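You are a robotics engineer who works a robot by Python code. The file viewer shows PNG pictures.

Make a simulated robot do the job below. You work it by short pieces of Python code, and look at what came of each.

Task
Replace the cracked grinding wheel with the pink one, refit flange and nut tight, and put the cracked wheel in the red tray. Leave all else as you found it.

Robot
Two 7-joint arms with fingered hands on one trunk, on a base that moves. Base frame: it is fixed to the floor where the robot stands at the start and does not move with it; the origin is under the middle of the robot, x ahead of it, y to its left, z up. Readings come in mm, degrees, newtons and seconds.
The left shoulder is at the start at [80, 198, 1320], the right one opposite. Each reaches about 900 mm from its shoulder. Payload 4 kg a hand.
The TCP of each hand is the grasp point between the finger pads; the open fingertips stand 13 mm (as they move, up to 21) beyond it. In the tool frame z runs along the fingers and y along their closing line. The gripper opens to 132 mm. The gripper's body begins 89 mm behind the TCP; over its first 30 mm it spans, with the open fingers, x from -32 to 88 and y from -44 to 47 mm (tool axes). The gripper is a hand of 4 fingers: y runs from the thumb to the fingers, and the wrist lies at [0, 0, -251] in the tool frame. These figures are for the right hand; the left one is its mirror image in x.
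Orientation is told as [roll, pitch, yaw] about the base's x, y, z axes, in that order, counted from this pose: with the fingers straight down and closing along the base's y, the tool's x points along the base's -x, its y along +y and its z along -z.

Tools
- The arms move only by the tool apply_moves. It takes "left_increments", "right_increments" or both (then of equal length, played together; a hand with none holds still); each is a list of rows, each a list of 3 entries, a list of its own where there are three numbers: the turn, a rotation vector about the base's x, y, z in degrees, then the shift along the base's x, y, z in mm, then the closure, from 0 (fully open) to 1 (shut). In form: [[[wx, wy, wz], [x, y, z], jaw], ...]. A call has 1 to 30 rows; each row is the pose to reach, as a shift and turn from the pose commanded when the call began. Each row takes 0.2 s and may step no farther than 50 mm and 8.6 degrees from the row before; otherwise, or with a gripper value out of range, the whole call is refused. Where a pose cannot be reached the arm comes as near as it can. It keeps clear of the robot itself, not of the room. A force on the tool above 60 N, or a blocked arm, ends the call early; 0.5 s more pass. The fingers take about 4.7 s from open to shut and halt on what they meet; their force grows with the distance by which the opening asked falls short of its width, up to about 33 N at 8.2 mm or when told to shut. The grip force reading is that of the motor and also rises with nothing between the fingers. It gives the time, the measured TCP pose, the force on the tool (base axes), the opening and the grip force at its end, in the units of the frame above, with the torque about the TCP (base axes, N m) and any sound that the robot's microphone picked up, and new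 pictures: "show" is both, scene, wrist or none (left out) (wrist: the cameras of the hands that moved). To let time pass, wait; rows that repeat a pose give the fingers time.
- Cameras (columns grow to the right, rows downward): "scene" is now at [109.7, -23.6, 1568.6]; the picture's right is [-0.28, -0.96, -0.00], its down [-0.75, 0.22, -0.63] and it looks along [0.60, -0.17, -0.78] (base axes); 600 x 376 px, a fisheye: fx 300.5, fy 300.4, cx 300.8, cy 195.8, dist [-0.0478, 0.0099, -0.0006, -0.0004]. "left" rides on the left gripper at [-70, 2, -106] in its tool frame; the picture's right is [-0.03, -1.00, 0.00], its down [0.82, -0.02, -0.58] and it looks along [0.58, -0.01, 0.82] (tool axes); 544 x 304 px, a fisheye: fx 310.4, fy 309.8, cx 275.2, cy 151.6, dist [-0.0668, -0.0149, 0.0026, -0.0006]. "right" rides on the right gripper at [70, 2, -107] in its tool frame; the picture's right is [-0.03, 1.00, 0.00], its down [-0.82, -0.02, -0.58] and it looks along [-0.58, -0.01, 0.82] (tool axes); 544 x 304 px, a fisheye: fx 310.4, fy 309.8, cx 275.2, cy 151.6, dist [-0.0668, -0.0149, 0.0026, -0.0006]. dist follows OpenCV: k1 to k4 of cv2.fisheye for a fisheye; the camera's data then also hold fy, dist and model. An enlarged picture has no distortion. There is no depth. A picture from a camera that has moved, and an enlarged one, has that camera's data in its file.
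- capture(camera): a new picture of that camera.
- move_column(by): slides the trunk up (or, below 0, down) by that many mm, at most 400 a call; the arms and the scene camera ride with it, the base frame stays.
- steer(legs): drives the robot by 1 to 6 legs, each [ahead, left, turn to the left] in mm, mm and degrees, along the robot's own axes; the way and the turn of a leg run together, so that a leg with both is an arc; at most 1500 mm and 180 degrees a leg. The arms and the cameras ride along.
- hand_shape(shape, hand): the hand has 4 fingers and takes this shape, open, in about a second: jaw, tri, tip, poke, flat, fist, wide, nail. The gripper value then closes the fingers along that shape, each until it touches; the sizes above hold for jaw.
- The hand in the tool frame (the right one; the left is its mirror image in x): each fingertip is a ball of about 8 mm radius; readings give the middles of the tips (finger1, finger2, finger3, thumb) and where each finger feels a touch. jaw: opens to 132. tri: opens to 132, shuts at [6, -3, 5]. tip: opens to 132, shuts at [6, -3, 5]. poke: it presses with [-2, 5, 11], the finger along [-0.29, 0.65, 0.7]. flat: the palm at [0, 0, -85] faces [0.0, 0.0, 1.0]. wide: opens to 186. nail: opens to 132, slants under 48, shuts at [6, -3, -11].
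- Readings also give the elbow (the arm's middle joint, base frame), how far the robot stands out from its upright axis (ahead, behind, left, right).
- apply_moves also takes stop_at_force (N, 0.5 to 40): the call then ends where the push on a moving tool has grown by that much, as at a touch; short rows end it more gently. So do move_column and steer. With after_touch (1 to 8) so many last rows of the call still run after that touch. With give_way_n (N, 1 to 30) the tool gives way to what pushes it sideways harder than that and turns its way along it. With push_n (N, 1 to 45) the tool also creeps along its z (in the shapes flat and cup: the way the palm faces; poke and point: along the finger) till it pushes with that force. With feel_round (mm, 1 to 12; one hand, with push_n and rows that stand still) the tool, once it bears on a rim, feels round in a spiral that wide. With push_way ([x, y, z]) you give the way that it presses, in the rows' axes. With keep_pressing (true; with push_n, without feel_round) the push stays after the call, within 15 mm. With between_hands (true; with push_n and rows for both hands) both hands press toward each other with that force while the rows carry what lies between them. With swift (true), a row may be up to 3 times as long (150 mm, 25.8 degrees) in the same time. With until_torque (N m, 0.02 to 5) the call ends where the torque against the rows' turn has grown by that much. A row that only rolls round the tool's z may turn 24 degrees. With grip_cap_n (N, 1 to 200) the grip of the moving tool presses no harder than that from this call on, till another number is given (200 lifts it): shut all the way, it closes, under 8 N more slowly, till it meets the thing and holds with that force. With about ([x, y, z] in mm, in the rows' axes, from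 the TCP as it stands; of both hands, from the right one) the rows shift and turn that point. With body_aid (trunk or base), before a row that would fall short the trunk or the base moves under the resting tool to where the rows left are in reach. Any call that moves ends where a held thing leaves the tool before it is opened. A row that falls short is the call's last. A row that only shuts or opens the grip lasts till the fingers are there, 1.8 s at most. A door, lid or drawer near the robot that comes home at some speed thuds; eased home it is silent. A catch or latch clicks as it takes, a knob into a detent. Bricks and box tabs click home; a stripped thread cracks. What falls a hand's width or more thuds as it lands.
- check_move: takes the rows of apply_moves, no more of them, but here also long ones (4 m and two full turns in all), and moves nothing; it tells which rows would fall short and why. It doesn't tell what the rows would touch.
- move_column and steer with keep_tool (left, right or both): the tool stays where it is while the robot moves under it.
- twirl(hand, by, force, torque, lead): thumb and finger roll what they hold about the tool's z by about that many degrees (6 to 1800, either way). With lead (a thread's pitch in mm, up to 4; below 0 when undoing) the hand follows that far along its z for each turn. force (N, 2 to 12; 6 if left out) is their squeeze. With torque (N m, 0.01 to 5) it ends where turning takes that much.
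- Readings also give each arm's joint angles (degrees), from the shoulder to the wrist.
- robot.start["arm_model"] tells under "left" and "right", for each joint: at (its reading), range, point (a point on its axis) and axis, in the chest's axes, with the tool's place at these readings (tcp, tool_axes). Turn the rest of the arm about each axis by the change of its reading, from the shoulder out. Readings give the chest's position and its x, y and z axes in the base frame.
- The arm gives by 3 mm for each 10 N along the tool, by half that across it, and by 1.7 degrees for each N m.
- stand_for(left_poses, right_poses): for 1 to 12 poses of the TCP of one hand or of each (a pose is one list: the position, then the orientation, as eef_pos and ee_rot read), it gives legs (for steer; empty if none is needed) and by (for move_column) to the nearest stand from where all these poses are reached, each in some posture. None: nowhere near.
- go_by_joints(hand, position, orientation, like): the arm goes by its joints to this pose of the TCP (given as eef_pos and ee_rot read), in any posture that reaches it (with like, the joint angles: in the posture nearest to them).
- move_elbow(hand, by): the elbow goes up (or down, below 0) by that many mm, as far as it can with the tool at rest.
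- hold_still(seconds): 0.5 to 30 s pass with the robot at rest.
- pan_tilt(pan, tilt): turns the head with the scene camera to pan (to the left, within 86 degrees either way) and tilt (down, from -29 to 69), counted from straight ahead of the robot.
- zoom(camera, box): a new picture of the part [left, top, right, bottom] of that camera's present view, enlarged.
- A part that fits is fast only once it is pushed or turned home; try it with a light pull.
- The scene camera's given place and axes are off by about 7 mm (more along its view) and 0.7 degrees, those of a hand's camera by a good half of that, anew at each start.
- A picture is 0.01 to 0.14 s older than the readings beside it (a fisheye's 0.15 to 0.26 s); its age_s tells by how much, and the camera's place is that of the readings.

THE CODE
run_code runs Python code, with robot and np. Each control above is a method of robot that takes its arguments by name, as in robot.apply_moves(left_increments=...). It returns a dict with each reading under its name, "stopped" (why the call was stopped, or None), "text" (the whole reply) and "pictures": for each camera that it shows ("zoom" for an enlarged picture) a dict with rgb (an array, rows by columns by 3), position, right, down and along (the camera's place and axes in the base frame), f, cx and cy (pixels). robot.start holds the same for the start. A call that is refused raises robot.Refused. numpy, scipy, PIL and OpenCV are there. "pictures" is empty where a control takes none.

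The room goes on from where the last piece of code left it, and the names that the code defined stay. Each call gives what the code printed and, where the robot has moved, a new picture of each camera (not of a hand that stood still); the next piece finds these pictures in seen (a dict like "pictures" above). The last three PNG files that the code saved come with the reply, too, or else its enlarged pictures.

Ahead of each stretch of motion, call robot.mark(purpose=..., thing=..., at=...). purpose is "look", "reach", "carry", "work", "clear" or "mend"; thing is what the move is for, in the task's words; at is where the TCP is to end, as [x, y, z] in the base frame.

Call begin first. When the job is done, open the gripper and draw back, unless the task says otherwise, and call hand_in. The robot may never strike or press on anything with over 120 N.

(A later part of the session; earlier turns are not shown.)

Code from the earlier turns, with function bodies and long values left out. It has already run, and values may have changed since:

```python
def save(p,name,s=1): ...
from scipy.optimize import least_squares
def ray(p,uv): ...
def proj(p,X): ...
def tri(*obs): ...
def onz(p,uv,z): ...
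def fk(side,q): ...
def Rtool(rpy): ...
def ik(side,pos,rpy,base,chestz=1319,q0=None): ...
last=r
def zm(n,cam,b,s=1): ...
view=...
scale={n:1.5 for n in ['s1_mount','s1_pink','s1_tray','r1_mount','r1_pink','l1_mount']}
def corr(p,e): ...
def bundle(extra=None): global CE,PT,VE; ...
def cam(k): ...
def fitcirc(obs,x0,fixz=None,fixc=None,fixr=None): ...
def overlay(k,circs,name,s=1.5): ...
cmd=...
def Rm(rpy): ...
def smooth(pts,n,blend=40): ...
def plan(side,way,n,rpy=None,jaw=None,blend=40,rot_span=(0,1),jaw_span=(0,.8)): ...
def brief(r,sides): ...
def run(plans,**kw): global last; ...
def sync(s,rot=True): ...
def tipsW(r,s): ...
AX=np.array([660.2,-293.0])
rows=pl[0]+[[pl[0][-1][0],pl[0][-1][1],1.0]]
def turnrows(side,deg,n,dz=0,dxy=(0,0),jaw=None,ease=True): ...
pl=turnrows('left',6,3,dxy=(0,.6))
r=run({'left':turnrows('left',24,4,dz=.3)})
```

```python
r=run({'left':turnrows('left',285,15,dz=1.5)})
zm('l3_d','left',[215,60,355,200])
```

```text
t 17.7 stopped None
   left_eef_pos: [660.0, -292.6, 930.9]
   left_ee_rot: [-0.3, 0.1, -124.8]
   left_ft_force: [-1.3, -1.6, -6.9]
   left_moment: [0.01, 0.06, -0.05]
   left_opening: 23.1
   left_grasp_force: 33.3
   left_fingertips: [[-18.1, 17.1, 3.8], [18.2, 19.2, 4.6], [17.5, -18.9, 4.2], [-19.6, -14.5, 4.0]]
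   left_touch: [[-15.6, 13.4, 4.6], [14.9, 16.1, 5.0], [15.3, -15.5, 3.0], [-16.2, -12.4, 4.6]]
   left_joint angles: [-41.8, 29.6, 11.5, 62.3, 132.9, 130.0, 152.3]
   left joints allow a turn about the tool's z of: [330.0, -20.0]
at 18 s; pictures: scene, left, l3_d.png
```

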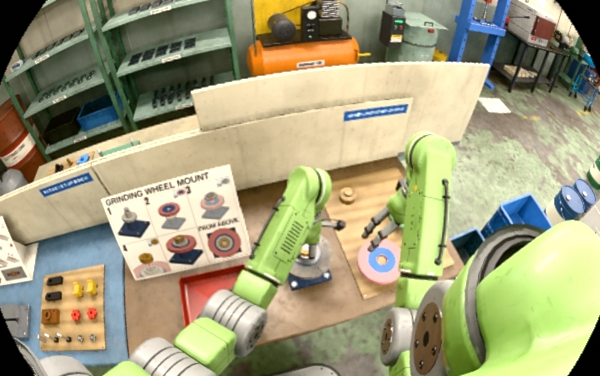

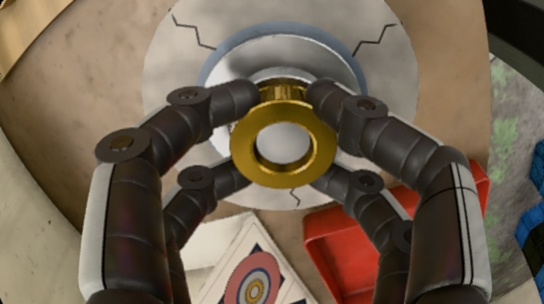

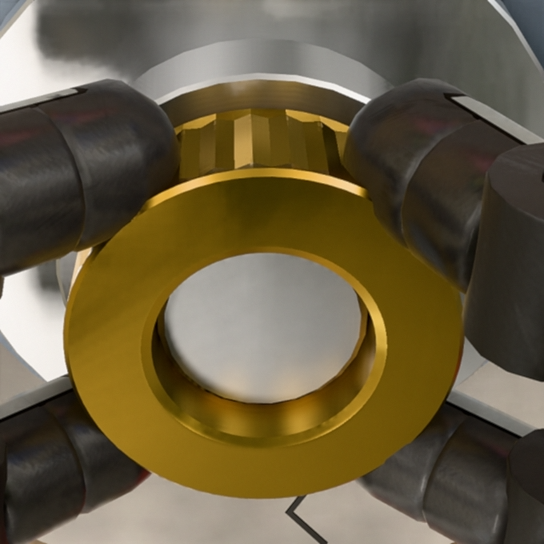

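```python
undone=315
def regrip(side,deg,dz=0,cap=18,dxy=(0,0),op=.68):
    n=int(np.ceil(abs(deg)/23.5+1.4))
    rows,e=turnrows(side,deg,n,dz=dz,dxy=dxy,jaw=op)
    rows=[[[0,0,0],[0,0,0],op]]+rows+[[rows[-1][0],rows[-1][1],1.0]];e['jaw']=1.0
    return run({side:(rows,e)},grip_cap_n=cap)
r=regrip('left',-315,dz=-.3)
r=run({'left':turnrows('left',315,15,dz=2.0)});undone+=315
zm('l3_d','left',[215,60,355,200])
```

```text
t 24.0 stopped None
   left_eef_pos: [662.1, -292.5, 932.3]
   left_ee_rot: [-0.3, 0.0, -80.1]
   left_ft_force: [-1.4, 0.5, 0.1]
   left_moment: [-0.05, -0.02, -0.04]
   left_opening: 25.6
   left_grasp_force: 18.5
   left_fingertips: [[-17.7, 18.6, 5.6], [18.2, 19.2, 4.6], [18.3, -20.7, 4.2], [-18.3, -19.4, 4.4]]
   left_touch: [[-14.3, 15.9, 5.3], [15.0, 15.0, 4.1], [13.9, -17.7, 4.1], [-16.4, -14.2, 5.1]]
   left_joint angles: [-41.6, 18.5, 43.9, 33.1, 140.7, 117.5, -155.7]
   left joints allow a turn about the tool's z of: [20.0, -330.0]
t 27.5 stopped None
   left_eef_pos: [661.8, -292.0, 935.0]
   left_ee_rot: [-0.4, 0.0, -125.0]
   left_ft_force: [0.7, -1.7, 0.0]
   left_moment: [-0.02, -0.02, -0.01]
   left_opening: 24.7
   left_grasp_force: 13.8
   left_fingertips: [[-17.7, 18.6, 5.6], [18.0, 19.2, 5.3], [17.7, -19.6, 4.2], [-18.3, -19.4, 4.4]]
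   left_touch: [[-14.4, 15.9, 5.3], [14.4, 15.4, 4.8], [13.8, -15.5, 5.1], [-16.0, -15.4, 5.2]]
   left_joint angles: [-41.6, 30.3, 10.3, 63.4, 132.2, 131.4, 151.1]
   left joints allow a turn about the tool's z of: [330.0, -20.0]
at 27 s; pictures: scene, left, l3_d.png
```

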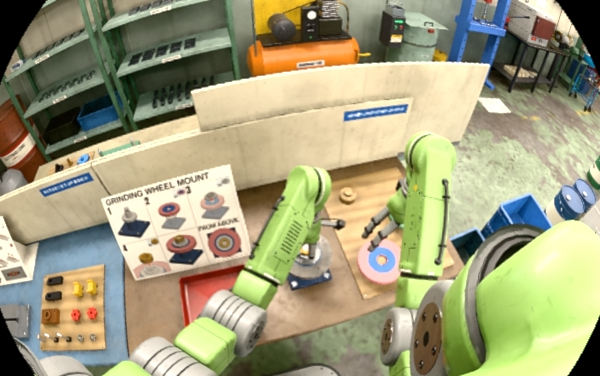

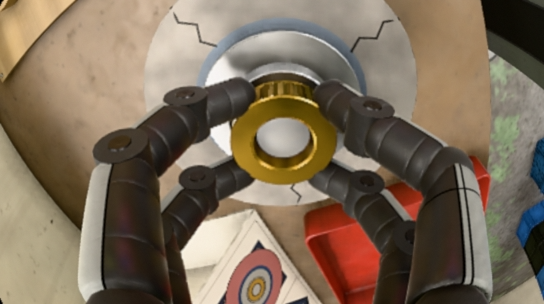

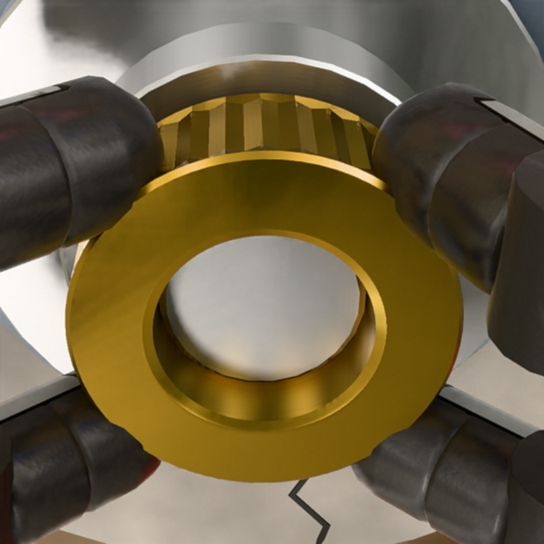

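```python
r=run({'left':turnrows('left',0,2,dz=2.0)})
zm('l3_e','left',[215,60,355,200])
print(cmd['left'])
```

```text
t 28.4 stopped None
   left_eef_pos: [661.7, -291.8, 935.0]
   left_ee_rot: [-0.4, 0.2, -125.2]
   left_ft_force: [1.2, -2.6, -2.4]
   left_moment: [0.0, -0.08, -0.01]
   left_opening: 24.4
   left_grasp_force: 17.5
   left_fingertips: [[-17.7, 18.6, 5.6], [18.0, 19.2, 5.3], [18.5, -19.1, 4.4], [-19.1, -18.3, 4.7]]
   left_touch: [[-14.5, 16.0, 4.9], [15.2, 15.4, 5.6], [14.5, -16.1, 4.9], [-16.3, -15.0, 4.0]]
   left_joint angles: [-41.7, 30.2, 10.5, 63.5, 131.9, 131.7, 150.8]
   left joints allow a turn about the tool's z of: [330.0, -20.0]
{'p': array([ 660.2, -292.4,  936. ]), 'rpy': array([  0.,   0., 235.]), 'jaw': 1.0}
at 28 s; pictures: scene, l3_e.png
```

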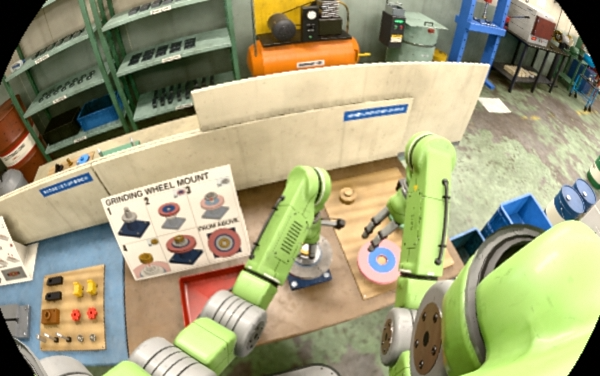

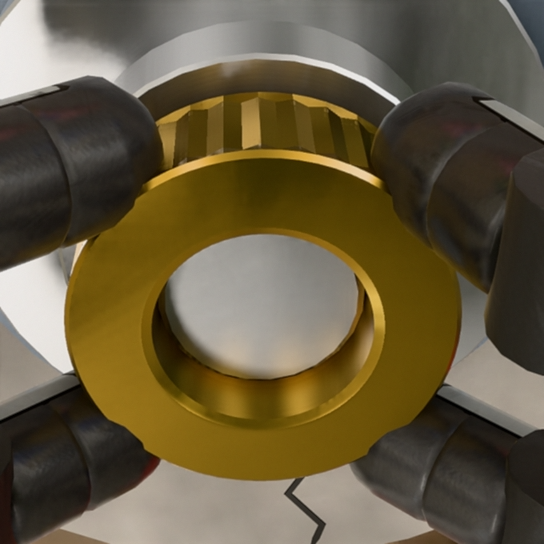

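```python
def quiet(f,*a,**k):
    import io,contextlib
    with contextlib.redirect_stdout(io.StringIO()): r=f(*a,**k)
    s='left'
    extra=[l for l in r['text'].split('\n') if l.split(':')[0] not in robot.start and 'joints allow' not in l and '_touch' not in l]
    print(r['time_s'],r['stopped'],r[s+'_eef_pos'],r[s+'_ee_rot'],'F',r[s+'_ft_force'],'M',r[s+'_moment'],r[s+'_opening'],r[s+'_grasp_force'],extra);return r
for i in range(2):
    zg=929.8+undone/360*1.5
    r=quiet(regrip,'left',-315,dz=zg-cmd['left']['p'][2],cap=200)
    if r['stopped']:break
    r=quiet(run,{'left':turnrows('left',315,15,dz=2.5)});undone+=315
    zm('l3_%d'%undone,'left',[215,60,355,200])
    if r['stopped'] or r['left_ft_force'][2]>-2.5: break
print(undone)
```

```text
34.5 None [661.8, -291.4, 933.1] [-0.4, 0.0, -80.0] F [0.1, -0.3, 0.0] M [0.02, -0.04, 0.06] 25.9 23.5 []
38.0 None [661.6, -292.3, 933.6] [-0.1, -0.3, -124.7] F [-1.4, -0.1, -3.7] M [0.04, -0.12, -0.03] 25.7 33.2 []
44.9 None [661.3, -290.6, 933.0] [-0.4, 0.2, -80.0] F [-0.7, 1.9, -0.1] M [-0.01, 0.02, -0.05] 25.1 33.3 []
48.5 None [662.7, -291.3, 935.1] [-0.1, 0.0, -124.8] F [2.6, 1.6, -2.0] M [0.02, 0.0, -0.04] 24.8 33.1 []
1260
at 48 s; pictures: scene, l3_945.png, l3_1260.png
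```

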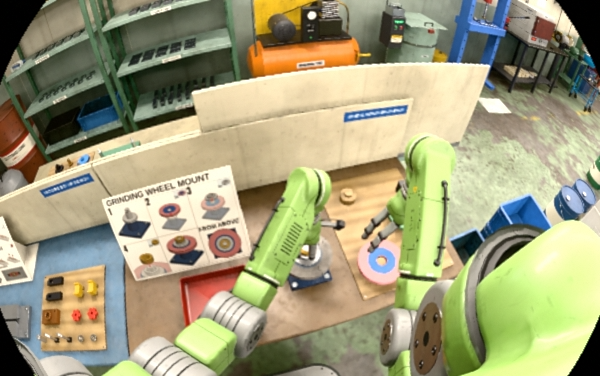

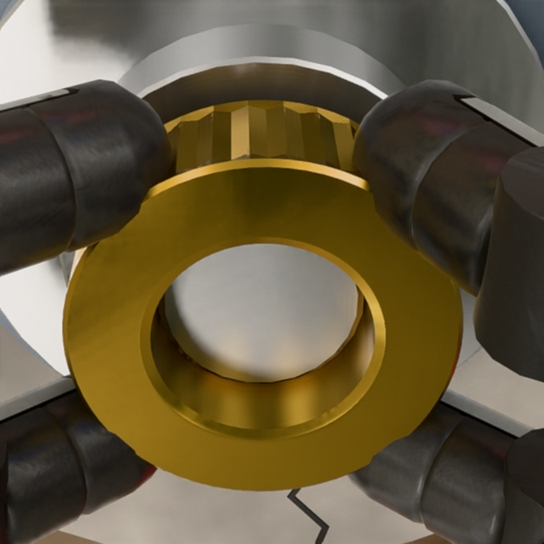

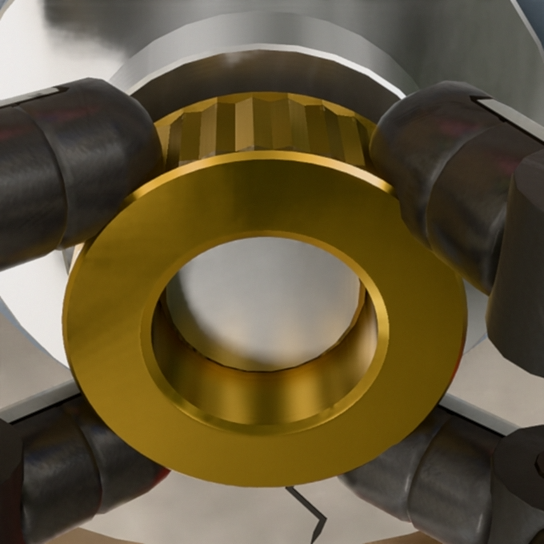

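```python
for i in range(2):
    zg=929.3+undone/360*1.5
    r=quiet(regrip,'left',-315,dz=zg-cmd['left']['p'][2],cap=200)
    if r['stopped']:break
    r=quiet(run,{'left':turnrows('left',315,15,dz=3.5)});undone+=315
    zm('l3_%d'%undone,'left',[215,60,355,200])
    if r['stopped'] or r['left_ft_force'][2]>-3: break
print(undone)
```

```text
54.5 None [660.7, -292.8, 934.7] [-0.3, 0.2, -79.6] F [1.6, 0.0, -0.3] M [0.05, -0.04, -0.01] 24.4 33.8 []
58.4 None [662.6, -293.8, 940.0] [-0.3, -0.1, -125.0] F [0.3, -0.9, -1.0] M [-0.02, -0.01, -0.02] 24.2 33.0 []
1575
at 58 s; pictures: scene, left, l3_1575.png
```

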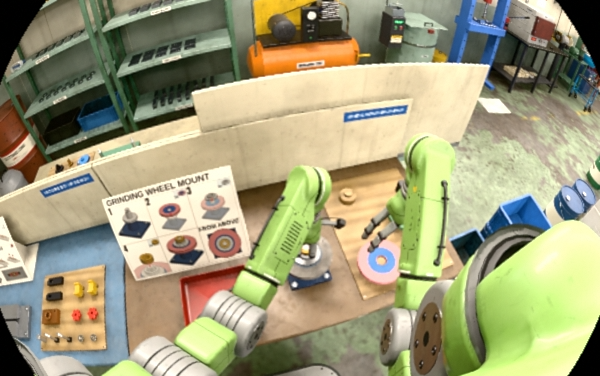

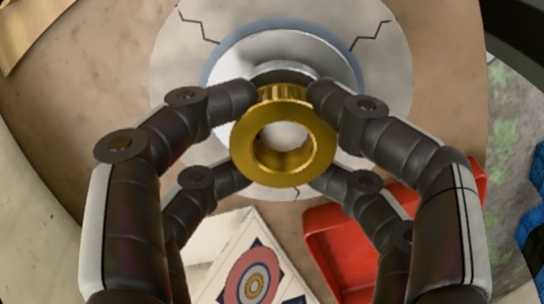

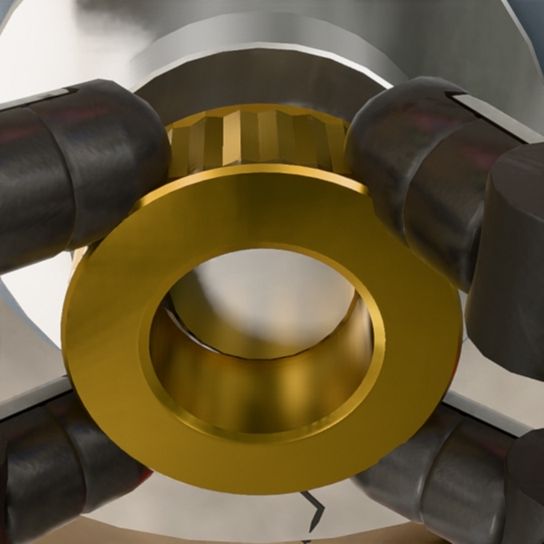

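```python
nut_off=dict(cmd=dict(cmd['left']),r=last)
def cat(a,b_rows): return a+b_rows
def delay(pl,k,side): return [[[0,0,0],[0,0,0],cmd[side]['jaw']]]*k+pl[0],pl[1]
AX=np.array([661.3,-292.5])
p=cmd['left']['p']
pl=plan('left',[[p[0],p[1],1015],[700,230,1020]],26,blend=45)
pr=delay(plan('right',[[*(AX+[-15,-20]),1010],[*AX,960]],15,rpy=[0,0,-12.5],jaw=.58,jaw_span=(0,.9)),11,'right')
print(np.array([x[1] for x in pl[0]])[:8])
ck=robot.check_move(left_increments=pl[0],right_increments=pr[0]);print(ck['text'])
if ck['text'].startswith('every'):
    robot.mark(purpose='reach',thing='flange',at=[*AX,918])
    r=run({'left':pl,'right':pr})
    zm('r4','right',[180,0,370,190],1.5);view['r4']=('r',4);scale['r4']=1.5
    overlay('r4',[[*AX,917,24.8],[*AX,904.3,39.5],[*AX,897,74.5]],'o1.png')
```

```text
[[ 0.    0.    8.53]
 [ 0.    0.   20.41]
 [ 0.    0.   35.37]
 [ 0.16  2.07 52.92]
 [ 1.03 13.47 69.2 ]
 [ 2.62 34.43 76.6 ]
 [ 4.48 58.8  77.51]
 [ 6.47 84.87 77.76]]
every row is in reach
left fingertips at the last pose, as now bent (base frame): [[706.0, 205.0, 1017.0], [727.0, 234.0, 1017.0], [697.0, 255.0, 1017.0], [677.0, 223.0, 1018.0]]
right fingertips at the last pose, as now bent (base frame): [[659.0, -214.0, 956.0], [694.0, -222.0, 957.0], [662.0, -366.0, 957.0], [627.0, -359.0, 956.0]]
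t 64.8 stopped None
   left_eef_pos: [701.0, 230.9, 1018.9]
   left_ee_rot: [-0.3, -0.2, -125.0]
   left_ft_force: [-0.2, -0.1, -1.4]
   left_moment: [0.02, -0.01, 0.0]
   left_opening: 24.0
   left_grasp_force: 32.8
   left_fingertips: [[-17.8, 17.7, 3.7], [18.2, 19.4, 3.5], [18.2, -18.2, 4.2], [-19.2, -16.3, 3.8]]
   left_touch: [[-15.8, 13.8, 4.1], [15.6, 16.0, 5.4], [15.6, -14.4, 4.0], [-16.4, -12.8, 4.3]]
   left_joint angles: [27.7, -28.0, 76.6, 67.0, 112.9, 156.1, 62.5]
   right_eef_pos: [661.9, -290.6, 961.1]
   right_ee_rot: [0.0, 0.1, -12.4]
   right_ft_force: [-0.2, -0.7, 0.7]
   right_moment: [0.02, 0.01, 0.02]
   right_opening: 55.3
   right_grasp_force: 0.0
   right_fingertips: [[17.8, 34.8, 5.1], [-18.3, 35.1, 5.0], [-17.3, -35.2, 5.0], [17.6, -35.1, 4.5]]
   right_joint angles: [-6.5, -14.0, 54.7, 70.1, 123.3, 143.6, 39.9]
   left joints allow a turn about the tool's z of: [240.0, -110.0]
   right joints allow a turn about the tool's z of: [150.0, -230.0]
at 65 s; pictures: scene, right, left, r4.png, o1.png
```

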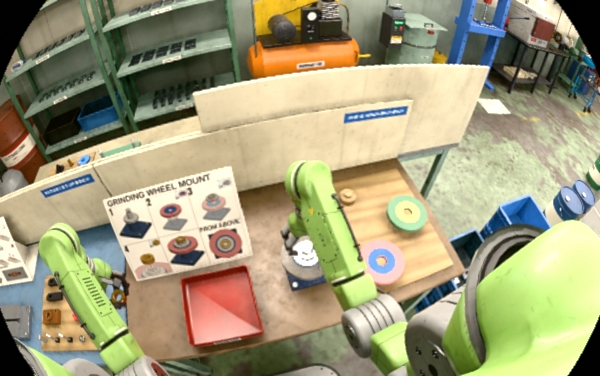

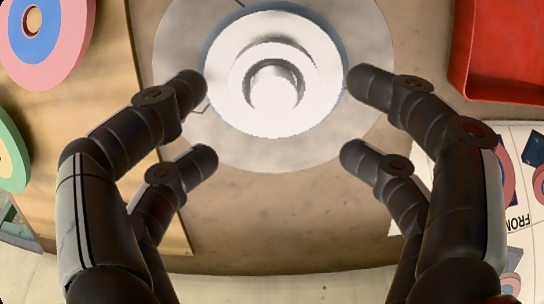

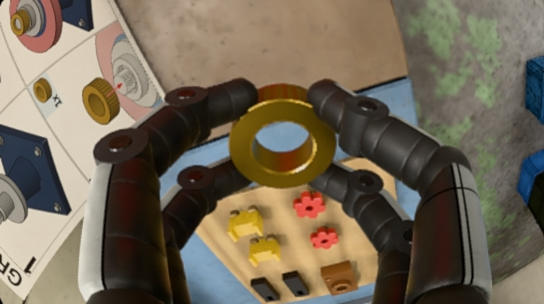

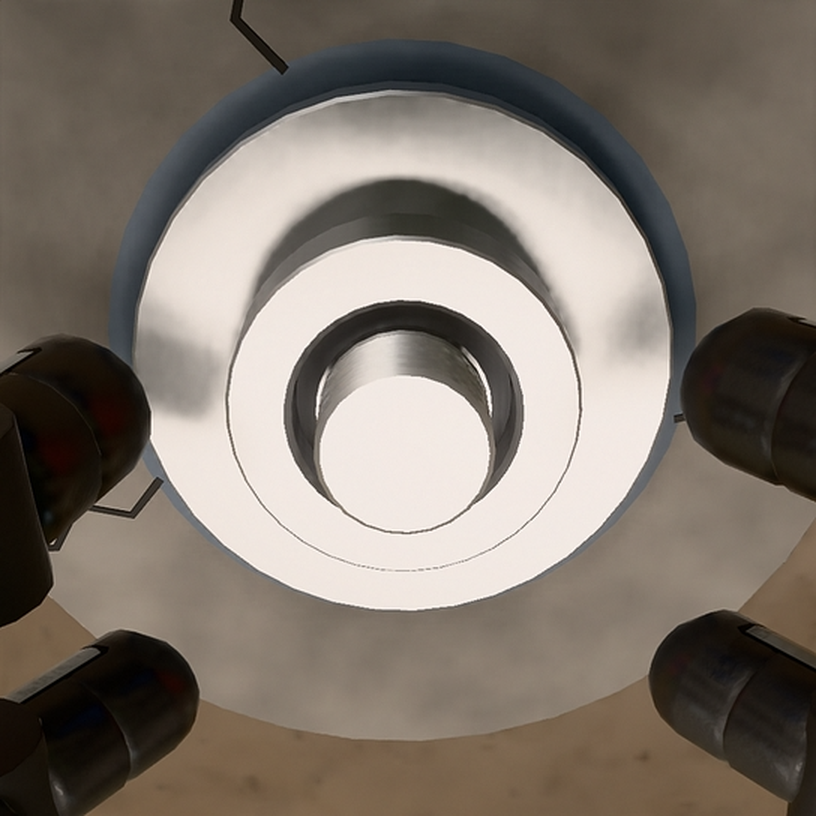

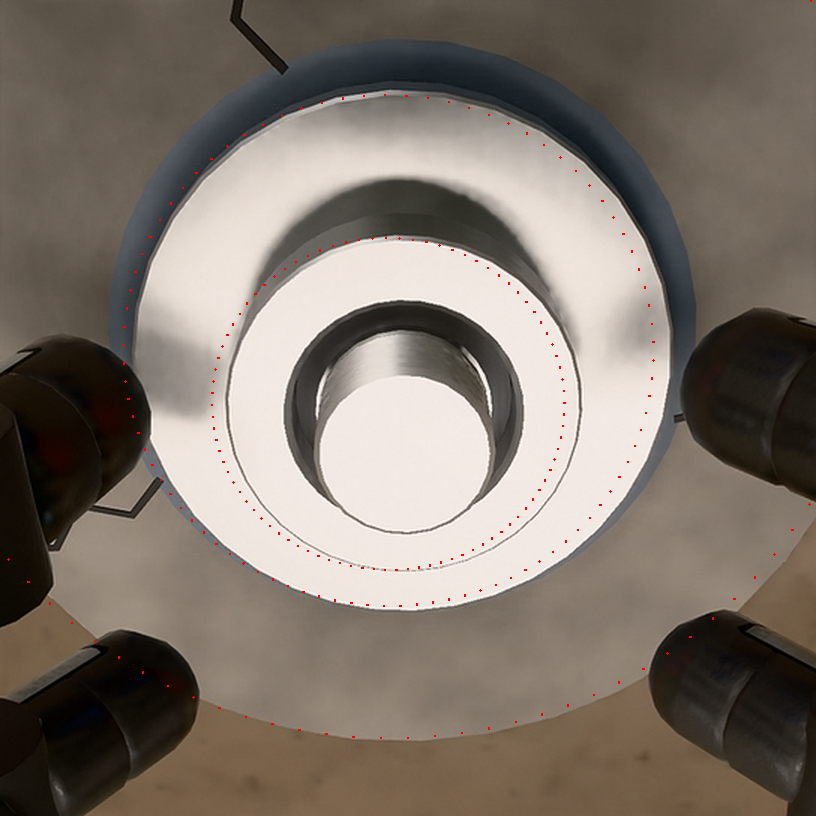

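```python
P4=dict(seen)
zm('s4_tray','scene',[165,245,280,360],1.0);view['s4_tray']=('s',4)
sync('right',rot=False);AX=np.array([661.6,-292.1])
pl=plan('right',[[*AX,945],[*AX,921]],6,jaw=.645,blend=10)
r=run({'right':pl})
r=run({'right':turnrows('right',0,6,dz=-6,ease=False)},stop_at_force=3)
```

```text
t 67.3 stopped None
   left_touch: [[-17.0, 13.9, 3.8], [14.8, 15.1, 5.1], [15.8, -15.1, 3.7], [-15.5, -13.0, 3.1]]
   right_eef_pos: [659.7, -293.4, 922.1]
   right_ee_rot: [-0.1, 0.1, -12.4]
   right_ft_force: [-0.1, 0.4, 0.5]
   right_moment: [-0.02, 0.03, 0.01]
   right_opening: 46.5
   right_grasp_force: 0.0
   right_fingertips: [[17.4, 31.1, 5.0], [-18.2, 30.6, 5.0], [-17.4, -31.4, 4.4], [17.6, -32.3, 6.2]]
   right_joint angles: [-6.4, -12.0, 46.4, 71.9, 129.6, 135.0, 46.0]
   right joints allow a turn about the tool's z of: [130.0, -230.0]
t 69.0 stopped stopped in row 6 (right hand): the force on the tool changed by as much as was asked; the commanded pose now lies on the row's line, as far along as the tool got
   left_touch: [[-15.6, 13.8, 3.9], [15.2, 15.6, 5.0], [15.7, -15.0, 4.1], [-15.4, -12.9, 4.5]]
   right_eef_pos: [661.2, -291.7, 918.6]
   right_ee_rot: [-0.1, 0.1, -12.4]
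   right_ft_force: [0.6, 0.7, 1.0]
   right_moment: [0.01, -0.02, -0.01]
   right_opening: 46.3
   right_grasp_force: 0.1
   right_fingertips: [[17.4, 31.1, 5.0], [-18.2, 30.6, 5.0], [-17.4, -31.4, 4.4], [17.6, -32.3, 6.2]]
   right_joint angles: [-6.4, -11.8, 45.9, 71.9, 130.0, 134.4, 46.4]
   right joints allow a turn about the tool's z of: [130.0, -230.0]
   stopped in row 6 (right hand): the force on the tool changed by as much as was asked; the commanded pose now lies on the row's line, as far along as the tool got
at 69 s; pictures: scene, right, s4_tray.png
```

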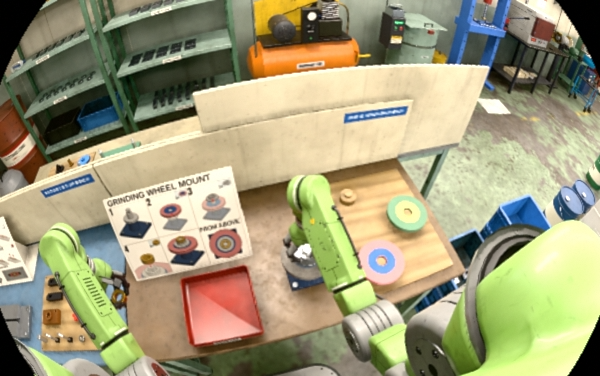

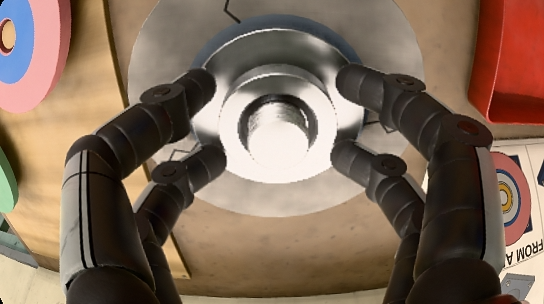

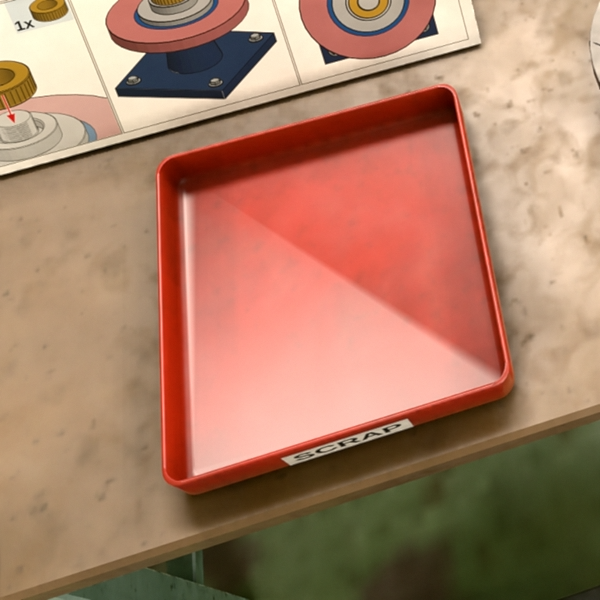

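```python
def grip(side,jaw,n=1,**kw):
    c=dict(cmd[side]);c['jaw']=jaw
    return run({side:([[[0,0,0],[0,0,0],jaw]]*n,c)},**kw)
def centre(r,s):
    T=np.array(r[s+'_fingertips'])[:,:2]
    x=least_squares(lambda x:np.linalg.norm(T-x[:2],axis=1)-x[2],[0,0,30]).x
    return x,np.array(r[s+'_eef_pos'])+Rtool(r[s+'_ee_rot'])@[x[0],x[1],0]
r=grip('right',1.0,grip_cap_n=15);print(centre(r,'right'));fl_grip=r
zm('r5','right',[180,20,370,210],1.5)
```

```text
t 70.5 stopped None
   left_mean force: [0.1, -0.08, -1.34]
   left_touch: [[-16.7, 13.9, 4.1], [14.8, 15.9, 5.5], [16.0, -15.7, 3.8], [-16.1, -12.9, 4.8]]
   right_eef_pos: [662.6, -291.9, 917.4]
   right_ee_rot: [0.0, 0.1, -12.4]
   right_ft_force: [0.6, -0.7, 1.1]
   right_mean force: [0.1, -0.47, 0.29]
   right_moment: [0.02, -0.01, 0.01]
   right_opening: 32.1
   right_grasp_force: 10.1
   right_fingertips: [[17.9, 23.0, 4.2], [-17.6, 24.2, 4.8], [-18.3, -24.3, 4.9], [19.1, -22.2, 5.2]]
   right_touch: [[15.2, 19.2, 4.6], [-15.1, 19.9, 4.9], [-15.2, -20.0, 5.1], [14.6, -18.1, 4.8]]
   right_joint angles: [-6.4, -11.6, 45.7, 71.9, 130.2, 134.2, 46.6]
   right joints allow a turn about the tool's z of: [130.0, -230.0]
(array([-0.78, -0.21, 29.72]), array([ 663.32, -292.27,  917.4 ]))
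at 70 s; pictures: scene, right, r5.png
```

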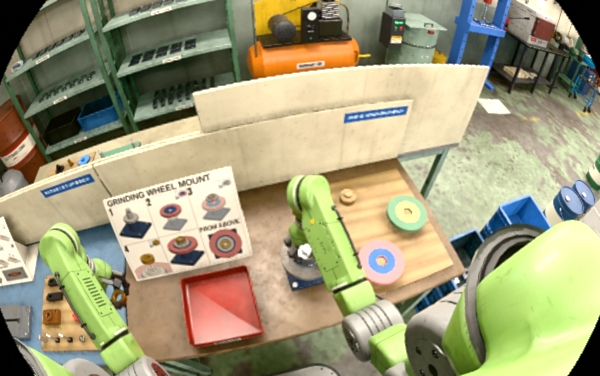

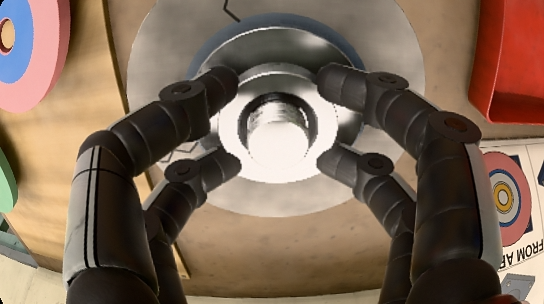

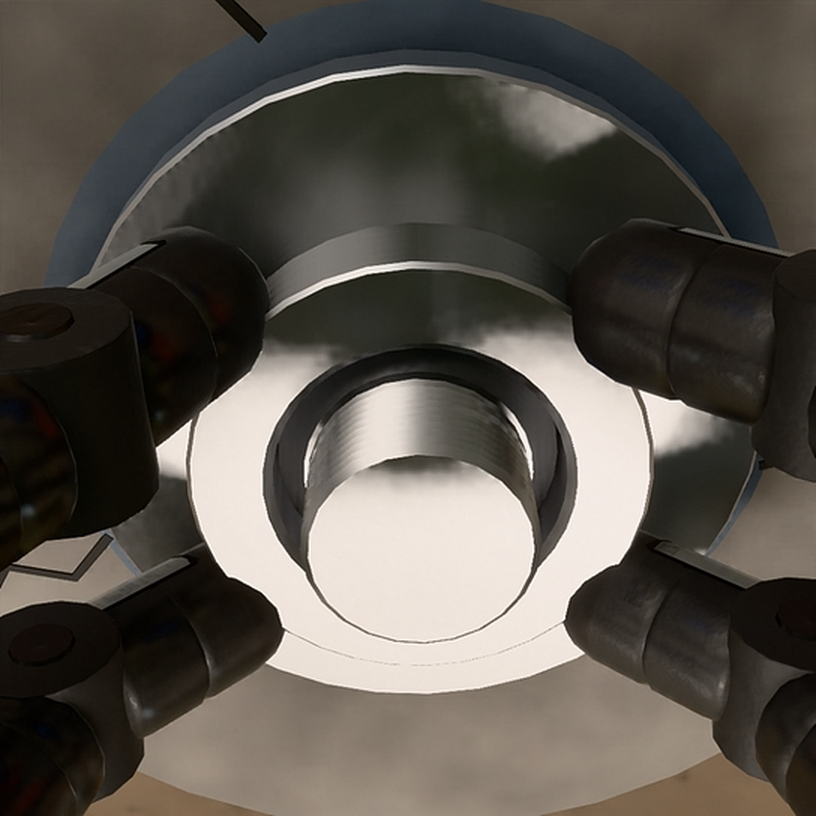

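```python
FP=np.array([688.,-500.])
robot.mark(purpose='carry',thing='flange',at=[*FP,831])
p=cmd['right']['p'].copy();fl_cmd=p.copy()
r=run({'right':plan('right',[[p[0],p[1],962]],8)})
zm('r6','right',[180,0,370,190],1.0)
if not r['stopped'] and r['right_opening']>28 and r['right_grasp_force']>6:
    pl=plan('right',[[p[0],p[1]-10,972],[*FP,965],[*FP,839]],14,blend=60)
    ck=robot.check_move(right_increments=pl[0]);print(ck['text'])
    if ck['text'].startswith('every'):
        r=run({'right':pl})
        r=run({'right':turnrows('right',0,10,dz=-14,ease=False)},stop_at_force=3)
```

```text
t 72.6 stopped None
   left_touch: [[-16.2, 13.9, 3.9], [14.6, 15.6, 5.4], [15.9, -15.2, 4.2], [-15.8, -13.6, 4.7]]
   right_eef_pos: [660.5, -292.8, 960.1]
   right_ee_rot: [0.0, 0.1, -12.4]
   right_ft_force: [-0.5, 0.3, -4.0]
   right_moment: [-0.03, -0.01, 0.02]
   right_opening: 31.3
   right_grasp_force: 15.0
   right_fingertips: [[17.9, 23.0, 4.2], [-17.6, 24.2, 4.8], [-18.0, -23.7, 4.6], [19.2, -21.0, 5.5]]
   right_touch: [[15.3, 19.3, 4.1], [-14.9, 20.1, 4.9], [-14.7, -20.4, 5.2], [16.4, -18.8, 5.6]]
   right_joint angles: [-6.3, -14.2, 54.6, 70.7, 122.7, 144.4, 39.0]
   right joints allow a turn about the tool's z of: [150.0, -230.0]
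every row is in reach
right fingertips at the last pose, as now bent (base frame): [[674.0, -474.0, 834.0], [710.0, -481.0, 833.0], [700.0, -526.0, 834.0], [664.0, -517.0, 833.0]]
t 75.9 stopped None
   left_touch: [[-15.7, 13.4, 4.3], [15.4, 16.0, 5.3], [15.8, -14.5, 5.5], [-15.5, -12.7, 4.6]]
   right_eef_pos: [686.9, -501.3, 838.9]
   right_ee_rot: [0.0, -0.1, -12.4]
   right_ft_force: [-0.1, 0.0, -3.8]
   right_moment: [-0.01, -0.01, -0.02]
   right_opening: 31.3
   right_grasp_force: 15.0
   right_fingertips: [[18.4, 22.2, 4.4], [-18.8, 23.4, 3.8], [-18.0, -23.7, 4.6], [19.2, -21.0, 5.5]]
   right_touch: [[15.7, 19.4, 4.1], [-15.6, 20.3, 4.1], [-15.0, -21.1, 4.7], [16.0, -18.8, 4.4]]
   right_joint angles: [18.6, 16.1, 23.5, 48.7, 146.1, 106.7, 37.5]
   right joints allow a turn about the tool's z of: [130.0, -210.0]
t 77.7 stopped stopped in row 7 (right hand): the force on the tool changed by as much as was asked; the commanded pose now lies on the row's line, as far along as the tool got
   left_touch: [[-15.8, 13.6, 3.4], [14.8, 16.1, 5.0], [15.5, -15.1, 5.1], [-16.0, -13.5, 4.4]]
   right_eef_pos: [686.5, -500.6, 831.6]
   right_ee_rot: [-0.1, 0.0, -12.4]
   right_ft_force: [0.4, 0.0, -2.3]
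   right_moment: [-0.02, 0.04, -0.01]
   right_opening: 31.0
   right_grasp_force: 15.0
   right_fingertips: [[18.4, 22.2, 4.4], [-18.8, 23.4, 3.8], [-18.0, -23.7, 4.6], [18.4, -21.9, 5.7]]
   right_touch: [[14.9, 19.4, 2.8], [-14.9, 19.8, 4.0], [-15.1, -19.6, 5.0], [16.0, -18.6, 5.0]]
   right_joint angles: [18.4, 16.9, 22.3, 47.9, 146.8, 105.1, 38.5]
   right joints allow a turn about the tool's z of: [130.0, -210.0]
   stopped in row 7 (right hand): the force on the tool changed by as much as was asked; the commanded pose now lies on the row's line, as far along as the tool got
at 78 s; pictures: scene, right, r6.png
```

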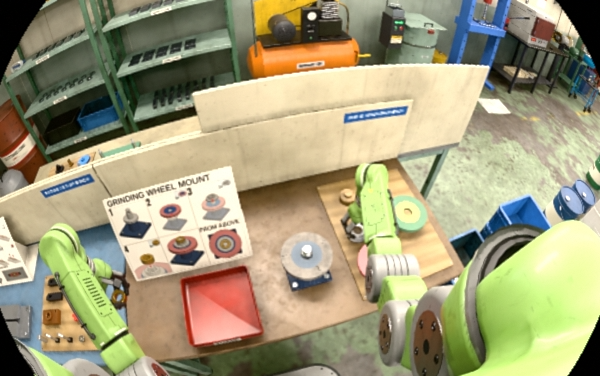

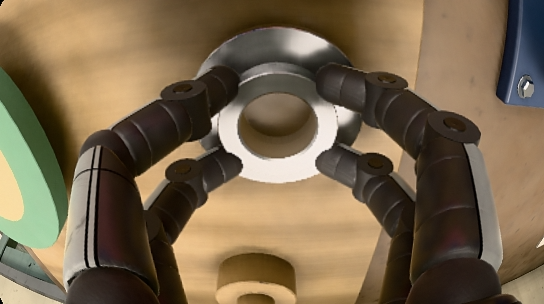

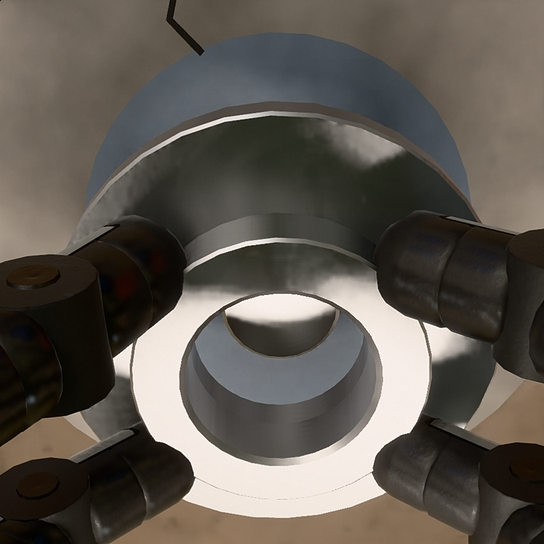

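```python
fl_down=last;FP=centre(last,'right')[1][:2];print(FP)
robot.mark(purpose='clear',thing='flange',at=[*FP,900])
p=cmd['right']['p'].copy();cmd['right']['jaw']=.66
pl=plan('right',[[p[0],p[1],965],[*AX,965]],13,jaw=0.05,blend=70,jaw_span=(.1,1))
rows=[[[0,0,0],[0,0,0],.66]]+pl[0]
r=run({'right':(rows,pl[1])})
robot.mark(purpose='reach',thing='cracked wheel',at=[*AX,885])
r=robot.hand_shape(shape='wide',hand='right');last=r;cmd['right']['jaw']=0.;brief(r,['right'])
```

```text
[ 687.44 -500.66]
t 81.8 stopped None
   left_touch: [[-15.6, 14.2, 3.6], [15.5, 15.9, 4.9], [16.2, -15.0, 5.2], [-15.8, -12.9, 3.8]]
   right_eef_pos: [660.6, -293.5, 966.9]
   right_ee_rot: [-0.1, -0.2, -12.4]
   right_ft_force: [0.5, 0.0, -0.2]
   right_moment: [-0.01, 0.01, 0.01]
   right_opening: 119.2
   right_grasp_force: 0.1
   right_fingertips: [[17.4, 69.9, 5.0], [-17.7, 70.0, 4.9], [-17.3, -69.8, 6.1], [18.2, -70.8, 5.2]]
   right_joint angles: [-6.4, -12.8, 52.5, 73.0, 120.2, 147.3, 36.7]
   right joints allow a turn about the tool's z of: [150.0, -220.0]
t 82.7 stopped None
   left_touch: [[-16.3, 14.7, 4.1], [15.1, 15.5, 5.0], [15.9, -15.3, 4.8], [-15.6, -13.2, 4.2]]
   right_eef_pos: [660.6, -293.9, 966.9]
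   right_ee_rot: [-0.1, -0.1, -12.4]
   right_ft_force: [0.2, 0.0, 0.1]
   right_moment: [0.02, 0.0, 0.03]
   right_opening: 185.3
   right_grasp_force: 0.0
   right_fingertips: [[18.4, 101.3, -12.2], [-18.3, 102.6, -12.2], [-17.5, -101.5, -12.5], [18.0, -100.0, -13.8]]
   right_joint angles: [-6.3, -12.8, 52.5, 72.9, 120.3, 147.3, 36.6]
at 83 s; pictures: scene, right
```

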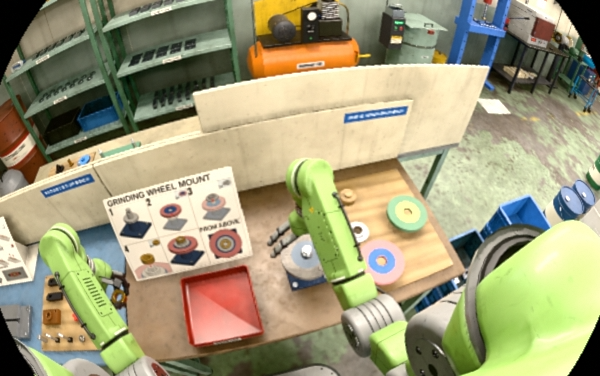

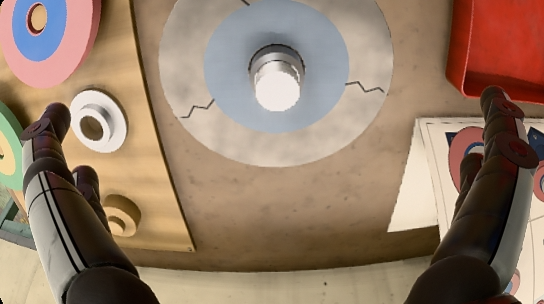

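```python
zm('r7','right',[200,0,360,160],1.5);view['r7']=('r',7);scale['r7']=1.5
AX=np.array([662.0,-292.2]);sync('right',rot=False)
r=run({'right':plan('right',[[*AX,930],[*AX,888]],8,jaw=.12,blend=10)})
print(tipsW(r,'right'))
print(onz(cam('s4_tray'),(457,82),842),onz(cam('s4_tray'),(154,160),842),onz(cam('s4_tray'),(163,492),842),onz(cam('s4_tray'),(514,383),842))
```

```text
t 84.8 stopped None
   left_touch: [[-15.9, 14.2, 3.9], [15.3, 15.7, 6.0], [15.9, -15.0, 5.0], [-15.9, -12.8, 4.0]]
   right_eef_pos: [662.5, -290.2, 886.9]
   right_ee_rot: [0.0, -0.1, -12.4]
   right_ft_force: [-0.4, 0.2, -0.9]
   right_moment: [-0.02, 0.01, 0.02]
   right_opening: 162.7
   right_grasp_force: 0.0
   right_fingertips: [[17.8, 89.4, -5.4], [-17.8, 89.3, -5.1], [-18.3, -89.5, -4.9], [18.1, -89.9, -4.7]]
   right_joint angles: [-6.7, -7.5, 35.5, 74.7, 133.9, 128.6, 50.6]
   right joints allow a turn about the tool's z of: [120.0, -230.0]
[[ 664.3  -199.06  892.27]
 [ 699.05 -206.8   892.03]
 [ 661.15 -381.54  891.83]
 [ 625.51 -374.11  891.57]]
[ 736.07 -131.92  842.  ] [783.9  84.2 842. ] [569.99 129.05 842.  ] [523.41 -84.85 842.  ]
at 85 s; pictures: scene, right, r7.png
```

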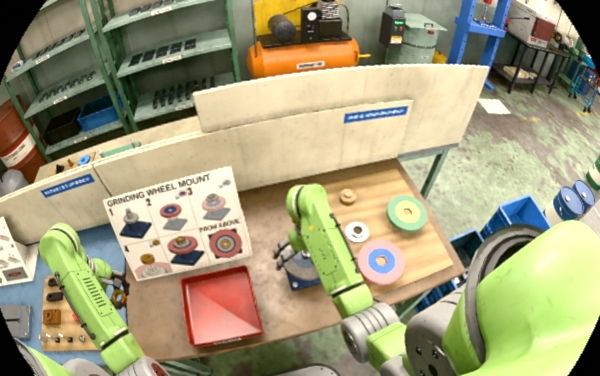

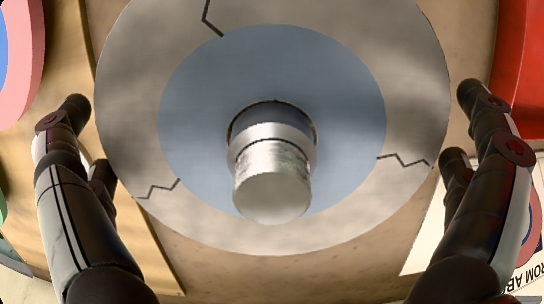

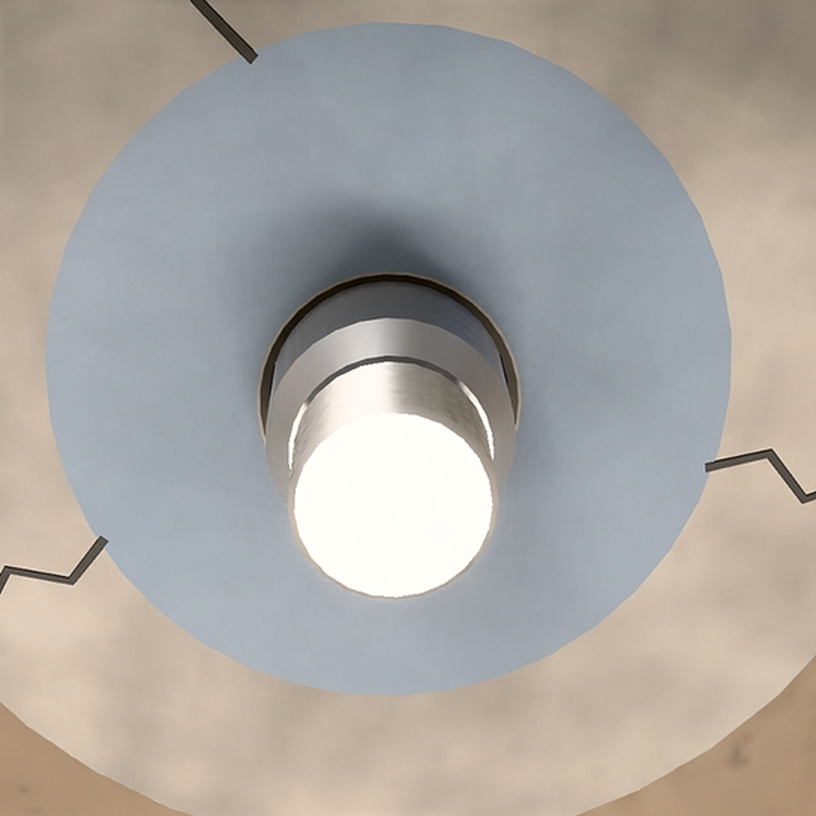

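```python
rows,e=turnrows('right',0,2,dz=4.3,dxy=(-.3,-1.2),jaw=.12)
rows+=[[rows[-1][0],rows[-1][1],1.0]];e['jaw']=1.
r=run({'right':(rows,e)},grip_cap_n=25);print(centre(r,'right'),tipsW(r,'right'));wh_grip=r
zm('r8','right',[180,60,370,250],1.0)
```

```text
t 87.5 stopped None
   left_touch: [[-16.1, 15.0, 4.0], [15.7, 16.5, 5.0], [16.0, -15.9, 4.8], [-15.7, -12.9, 3.6]]
   right_eef_pos: [663.0, -290.3, 892.7]
   right_ee_rot: [-0.1, -0.1, -12.3]
   right_ft_force: [0.8, 1.4, 3.9]
   right_moment: [-0.1, 0.14, 0.07]
   right_opening: 134.5
   right_grasp_force: 25.4
   right_fingertips: [[17.9, 75.2, 4.5], [-18.1, 75.3, 3.4], [-18.2, -78.3, 1.9], [19.5, -78.9, 2.3]]
   right_touch: [[16.6, 70.1, -2.9], [-18.5, 69.8, -2.7], [-16.7, -72.6, -2.4], [18.3, -73.3, -3.0]]
   right_joint angles: [-6.6, -7.5, 36.4, 74.6, 132.9, 129.9, 49.6]
   right joints allow a turn about the tool's z of: [120.0, -230.0]
(array([ 0.83, -1.77, 79.1 ]), array([ 661.81, -291.86,  892.7 ])) [[ 661.54 -213.02  888.04]
 [ 696.73 -220.59  889.2 ]
 [ 664.1  -370.68  890.97]
 [ 627.14 -363.24  890.5 ]]
at 88 s; pictures: scene, right, r8.png
```

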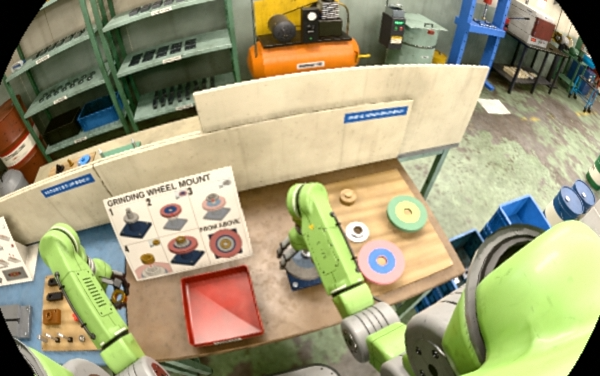

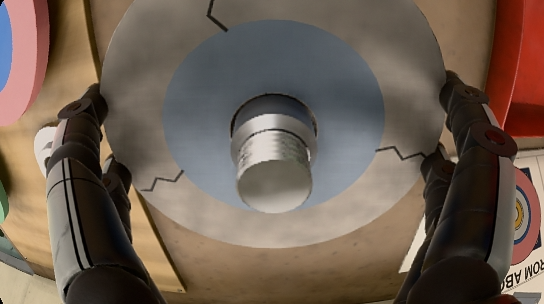

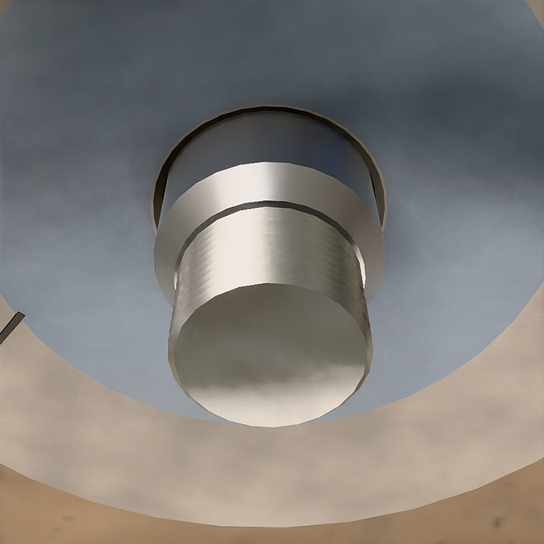

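```python
TR=np.array([653.3,-.9])
robot.mark(purpose='carry',thing='cracked wheel',at=[*TR,818])
wh_cmd=cmd['right']['p'].copy()
r=run({'right':turnrows('right',0,6,dz=22)});print(centre(r,'right'))
```

```text
t 89.2 stopped None
   left_touch: [[-15.1, 14.9, 4.5], [14.9, 16.2, 5.6], [17.0, -15.4, 5.5], [-15.6, -12.7, 3.2]]
   right_eef_pos: [662.5, -290.7, 913.3]
   right_ee_rot: [0.0, 0.0, -12.5]
   right_ft_force: [0.0, -0.2, -6.7]
   right_moment: [0.04, 0.0, -0.01]
   right_opening: 132.1
   right_grasp_force: 25.4
   right_fingertips: [[17.9, 75.2, 4.5], [-18.1, 75.3, 3.4], [-18.2, -78.3, 1.9], [18.5, -79.2, 2.8]]
   right_touch: [[17.2, 70.0, -3.4], [-18.1, 70.0, -3.3], [-17.7, -72.8, -2.4], [17.7, -72.5, -2.2]]
   right_joint angles: [-6.6, -8.9, 40.1, 75.4, 129.5, 135.1, 46.2]
   right joints allow a turn about the tool's z of: [130.0, -230.0]
(array([ 0.88, -1.79, 79.12]), array([ 661.25, -292.26,  913.3 ]))
at 89 s; pictures: scene, right
```

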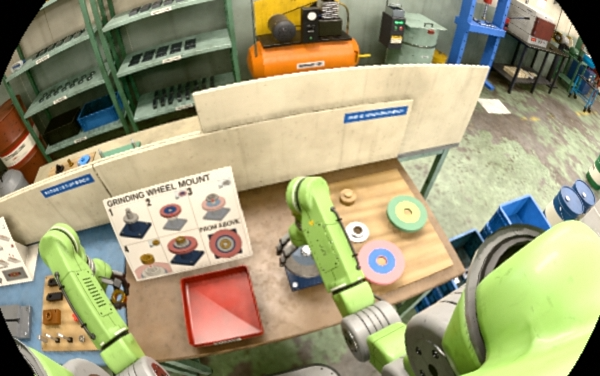

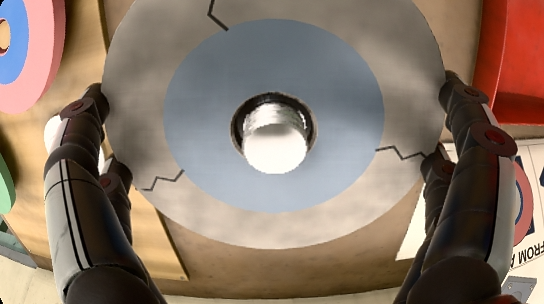

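```python
p=cmd['right']['p'].copy()
pl=plan('right',[[p[0],p[1],988],[TR[0],TR[1]-120,975],[*TR,930],[*TR,826]],22,rpy=[0,0,30],blend=40,rot_span=(.25,.8))
ck=robot.check_move(right_increments=pl[0]);print(ck['text'])
if ck['text'].startswith('every'):
    r=run({'right':pl})
    if not r['stopped'] and r['right_ft_force'][2]<-4:
        r=run({'right':turnrows('right',0,11,dz=-16,ease=False)},stop_at_force=5)
```

```text
every row is in reach
right fingertips at the last pose, as now bent (base frame): [[602.0, 57.0, 821.0], [633.0, 75.0, 821.0], [709.0, -57.0, 823.0], [678.0, -77.0, 822.0]]
t 94.1 stopped None
   left_touch: [[-16.3, 14.3, 3.9], [14.1, 15.8, 4.5], [15.9, -15.4, 4.6], [-15.8, -13.3, 3.2]]
   right_eef_pos: [654.3, 1.0, 824.8]
   right_ee_rot: [0.1, -0.1, 29.9]
   right_ft_force: [-0.2, 0.2, -5.6]
   right_moment: [0.04, 0.0, 0.02]
   right_opening: 131.6
   right_grasp_force: 25.0
   right_fingertips: [[17.9, 75.2, 4.5], [-17.7, 73.8, 3.5], [-18.2, -78.3, 1.9], [18.2, -78.7, 1.7]]
   right_touch: [[17.2, 70.0, -2.7], [-17.8, 69.4, -3.2], [-17.9, -73.5, -3.2], [16.7, -74.4, -2.5]]
   right_joint angles: [-45.5, 11.5, 20.8, 57.4, 145.2, 108.6, 58.3]
   right joints allow a turn about the tool's z of: [110.0, -230.0]
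t 96.4 stopped stopped in row 9 (right hand): the force on the tool changed by as much as was asked; the commanded pose now lies on the row's line, as far along as the tool got
   left_touch: [[-16.7, 14.0, 3.7], [14.6, 15.6, 5.7], [16.5, -15.1, 4.2], [-15.7, -13.7, 4.2]]
   right_eef_pos: [654.8, 1.7, 818.1]
   right_ee_rot: [0.0, 0.0, 29.9]
   right_ft_force: [-0.4, -0.6, -6.1]
   right_moment: [-0.02, 0.02, 0.04]
   right_opening: 131.3
   right_grasp_force: 25.3
   right_fingertips: [[17.9, 75.2, 4.5], [-17.7, 73.8, 3.5], [-18.2, -78.3, 1.9], [18.2, -78.7, 1.7]]
   right_touch: [[17.2, 69.5, -2.7], [-18.4, 68.8, -3.3], [-18.1, -71.8, -3.0], [16.8, -73.6, -2.6]]
   right_joint angles: [-45.6, 12.7, 19.3, 56.0, 146.1, 106.6, 59.4]
   right joints allow a turn about the tool's z of: [110.0, -230.0]
   stopped in row 9 (right hand): the force on the tool changed by as much as was asked; the commanded pose now lies on the row's line, as far along as the tool got
at 96 s; pictures: scene, right
```

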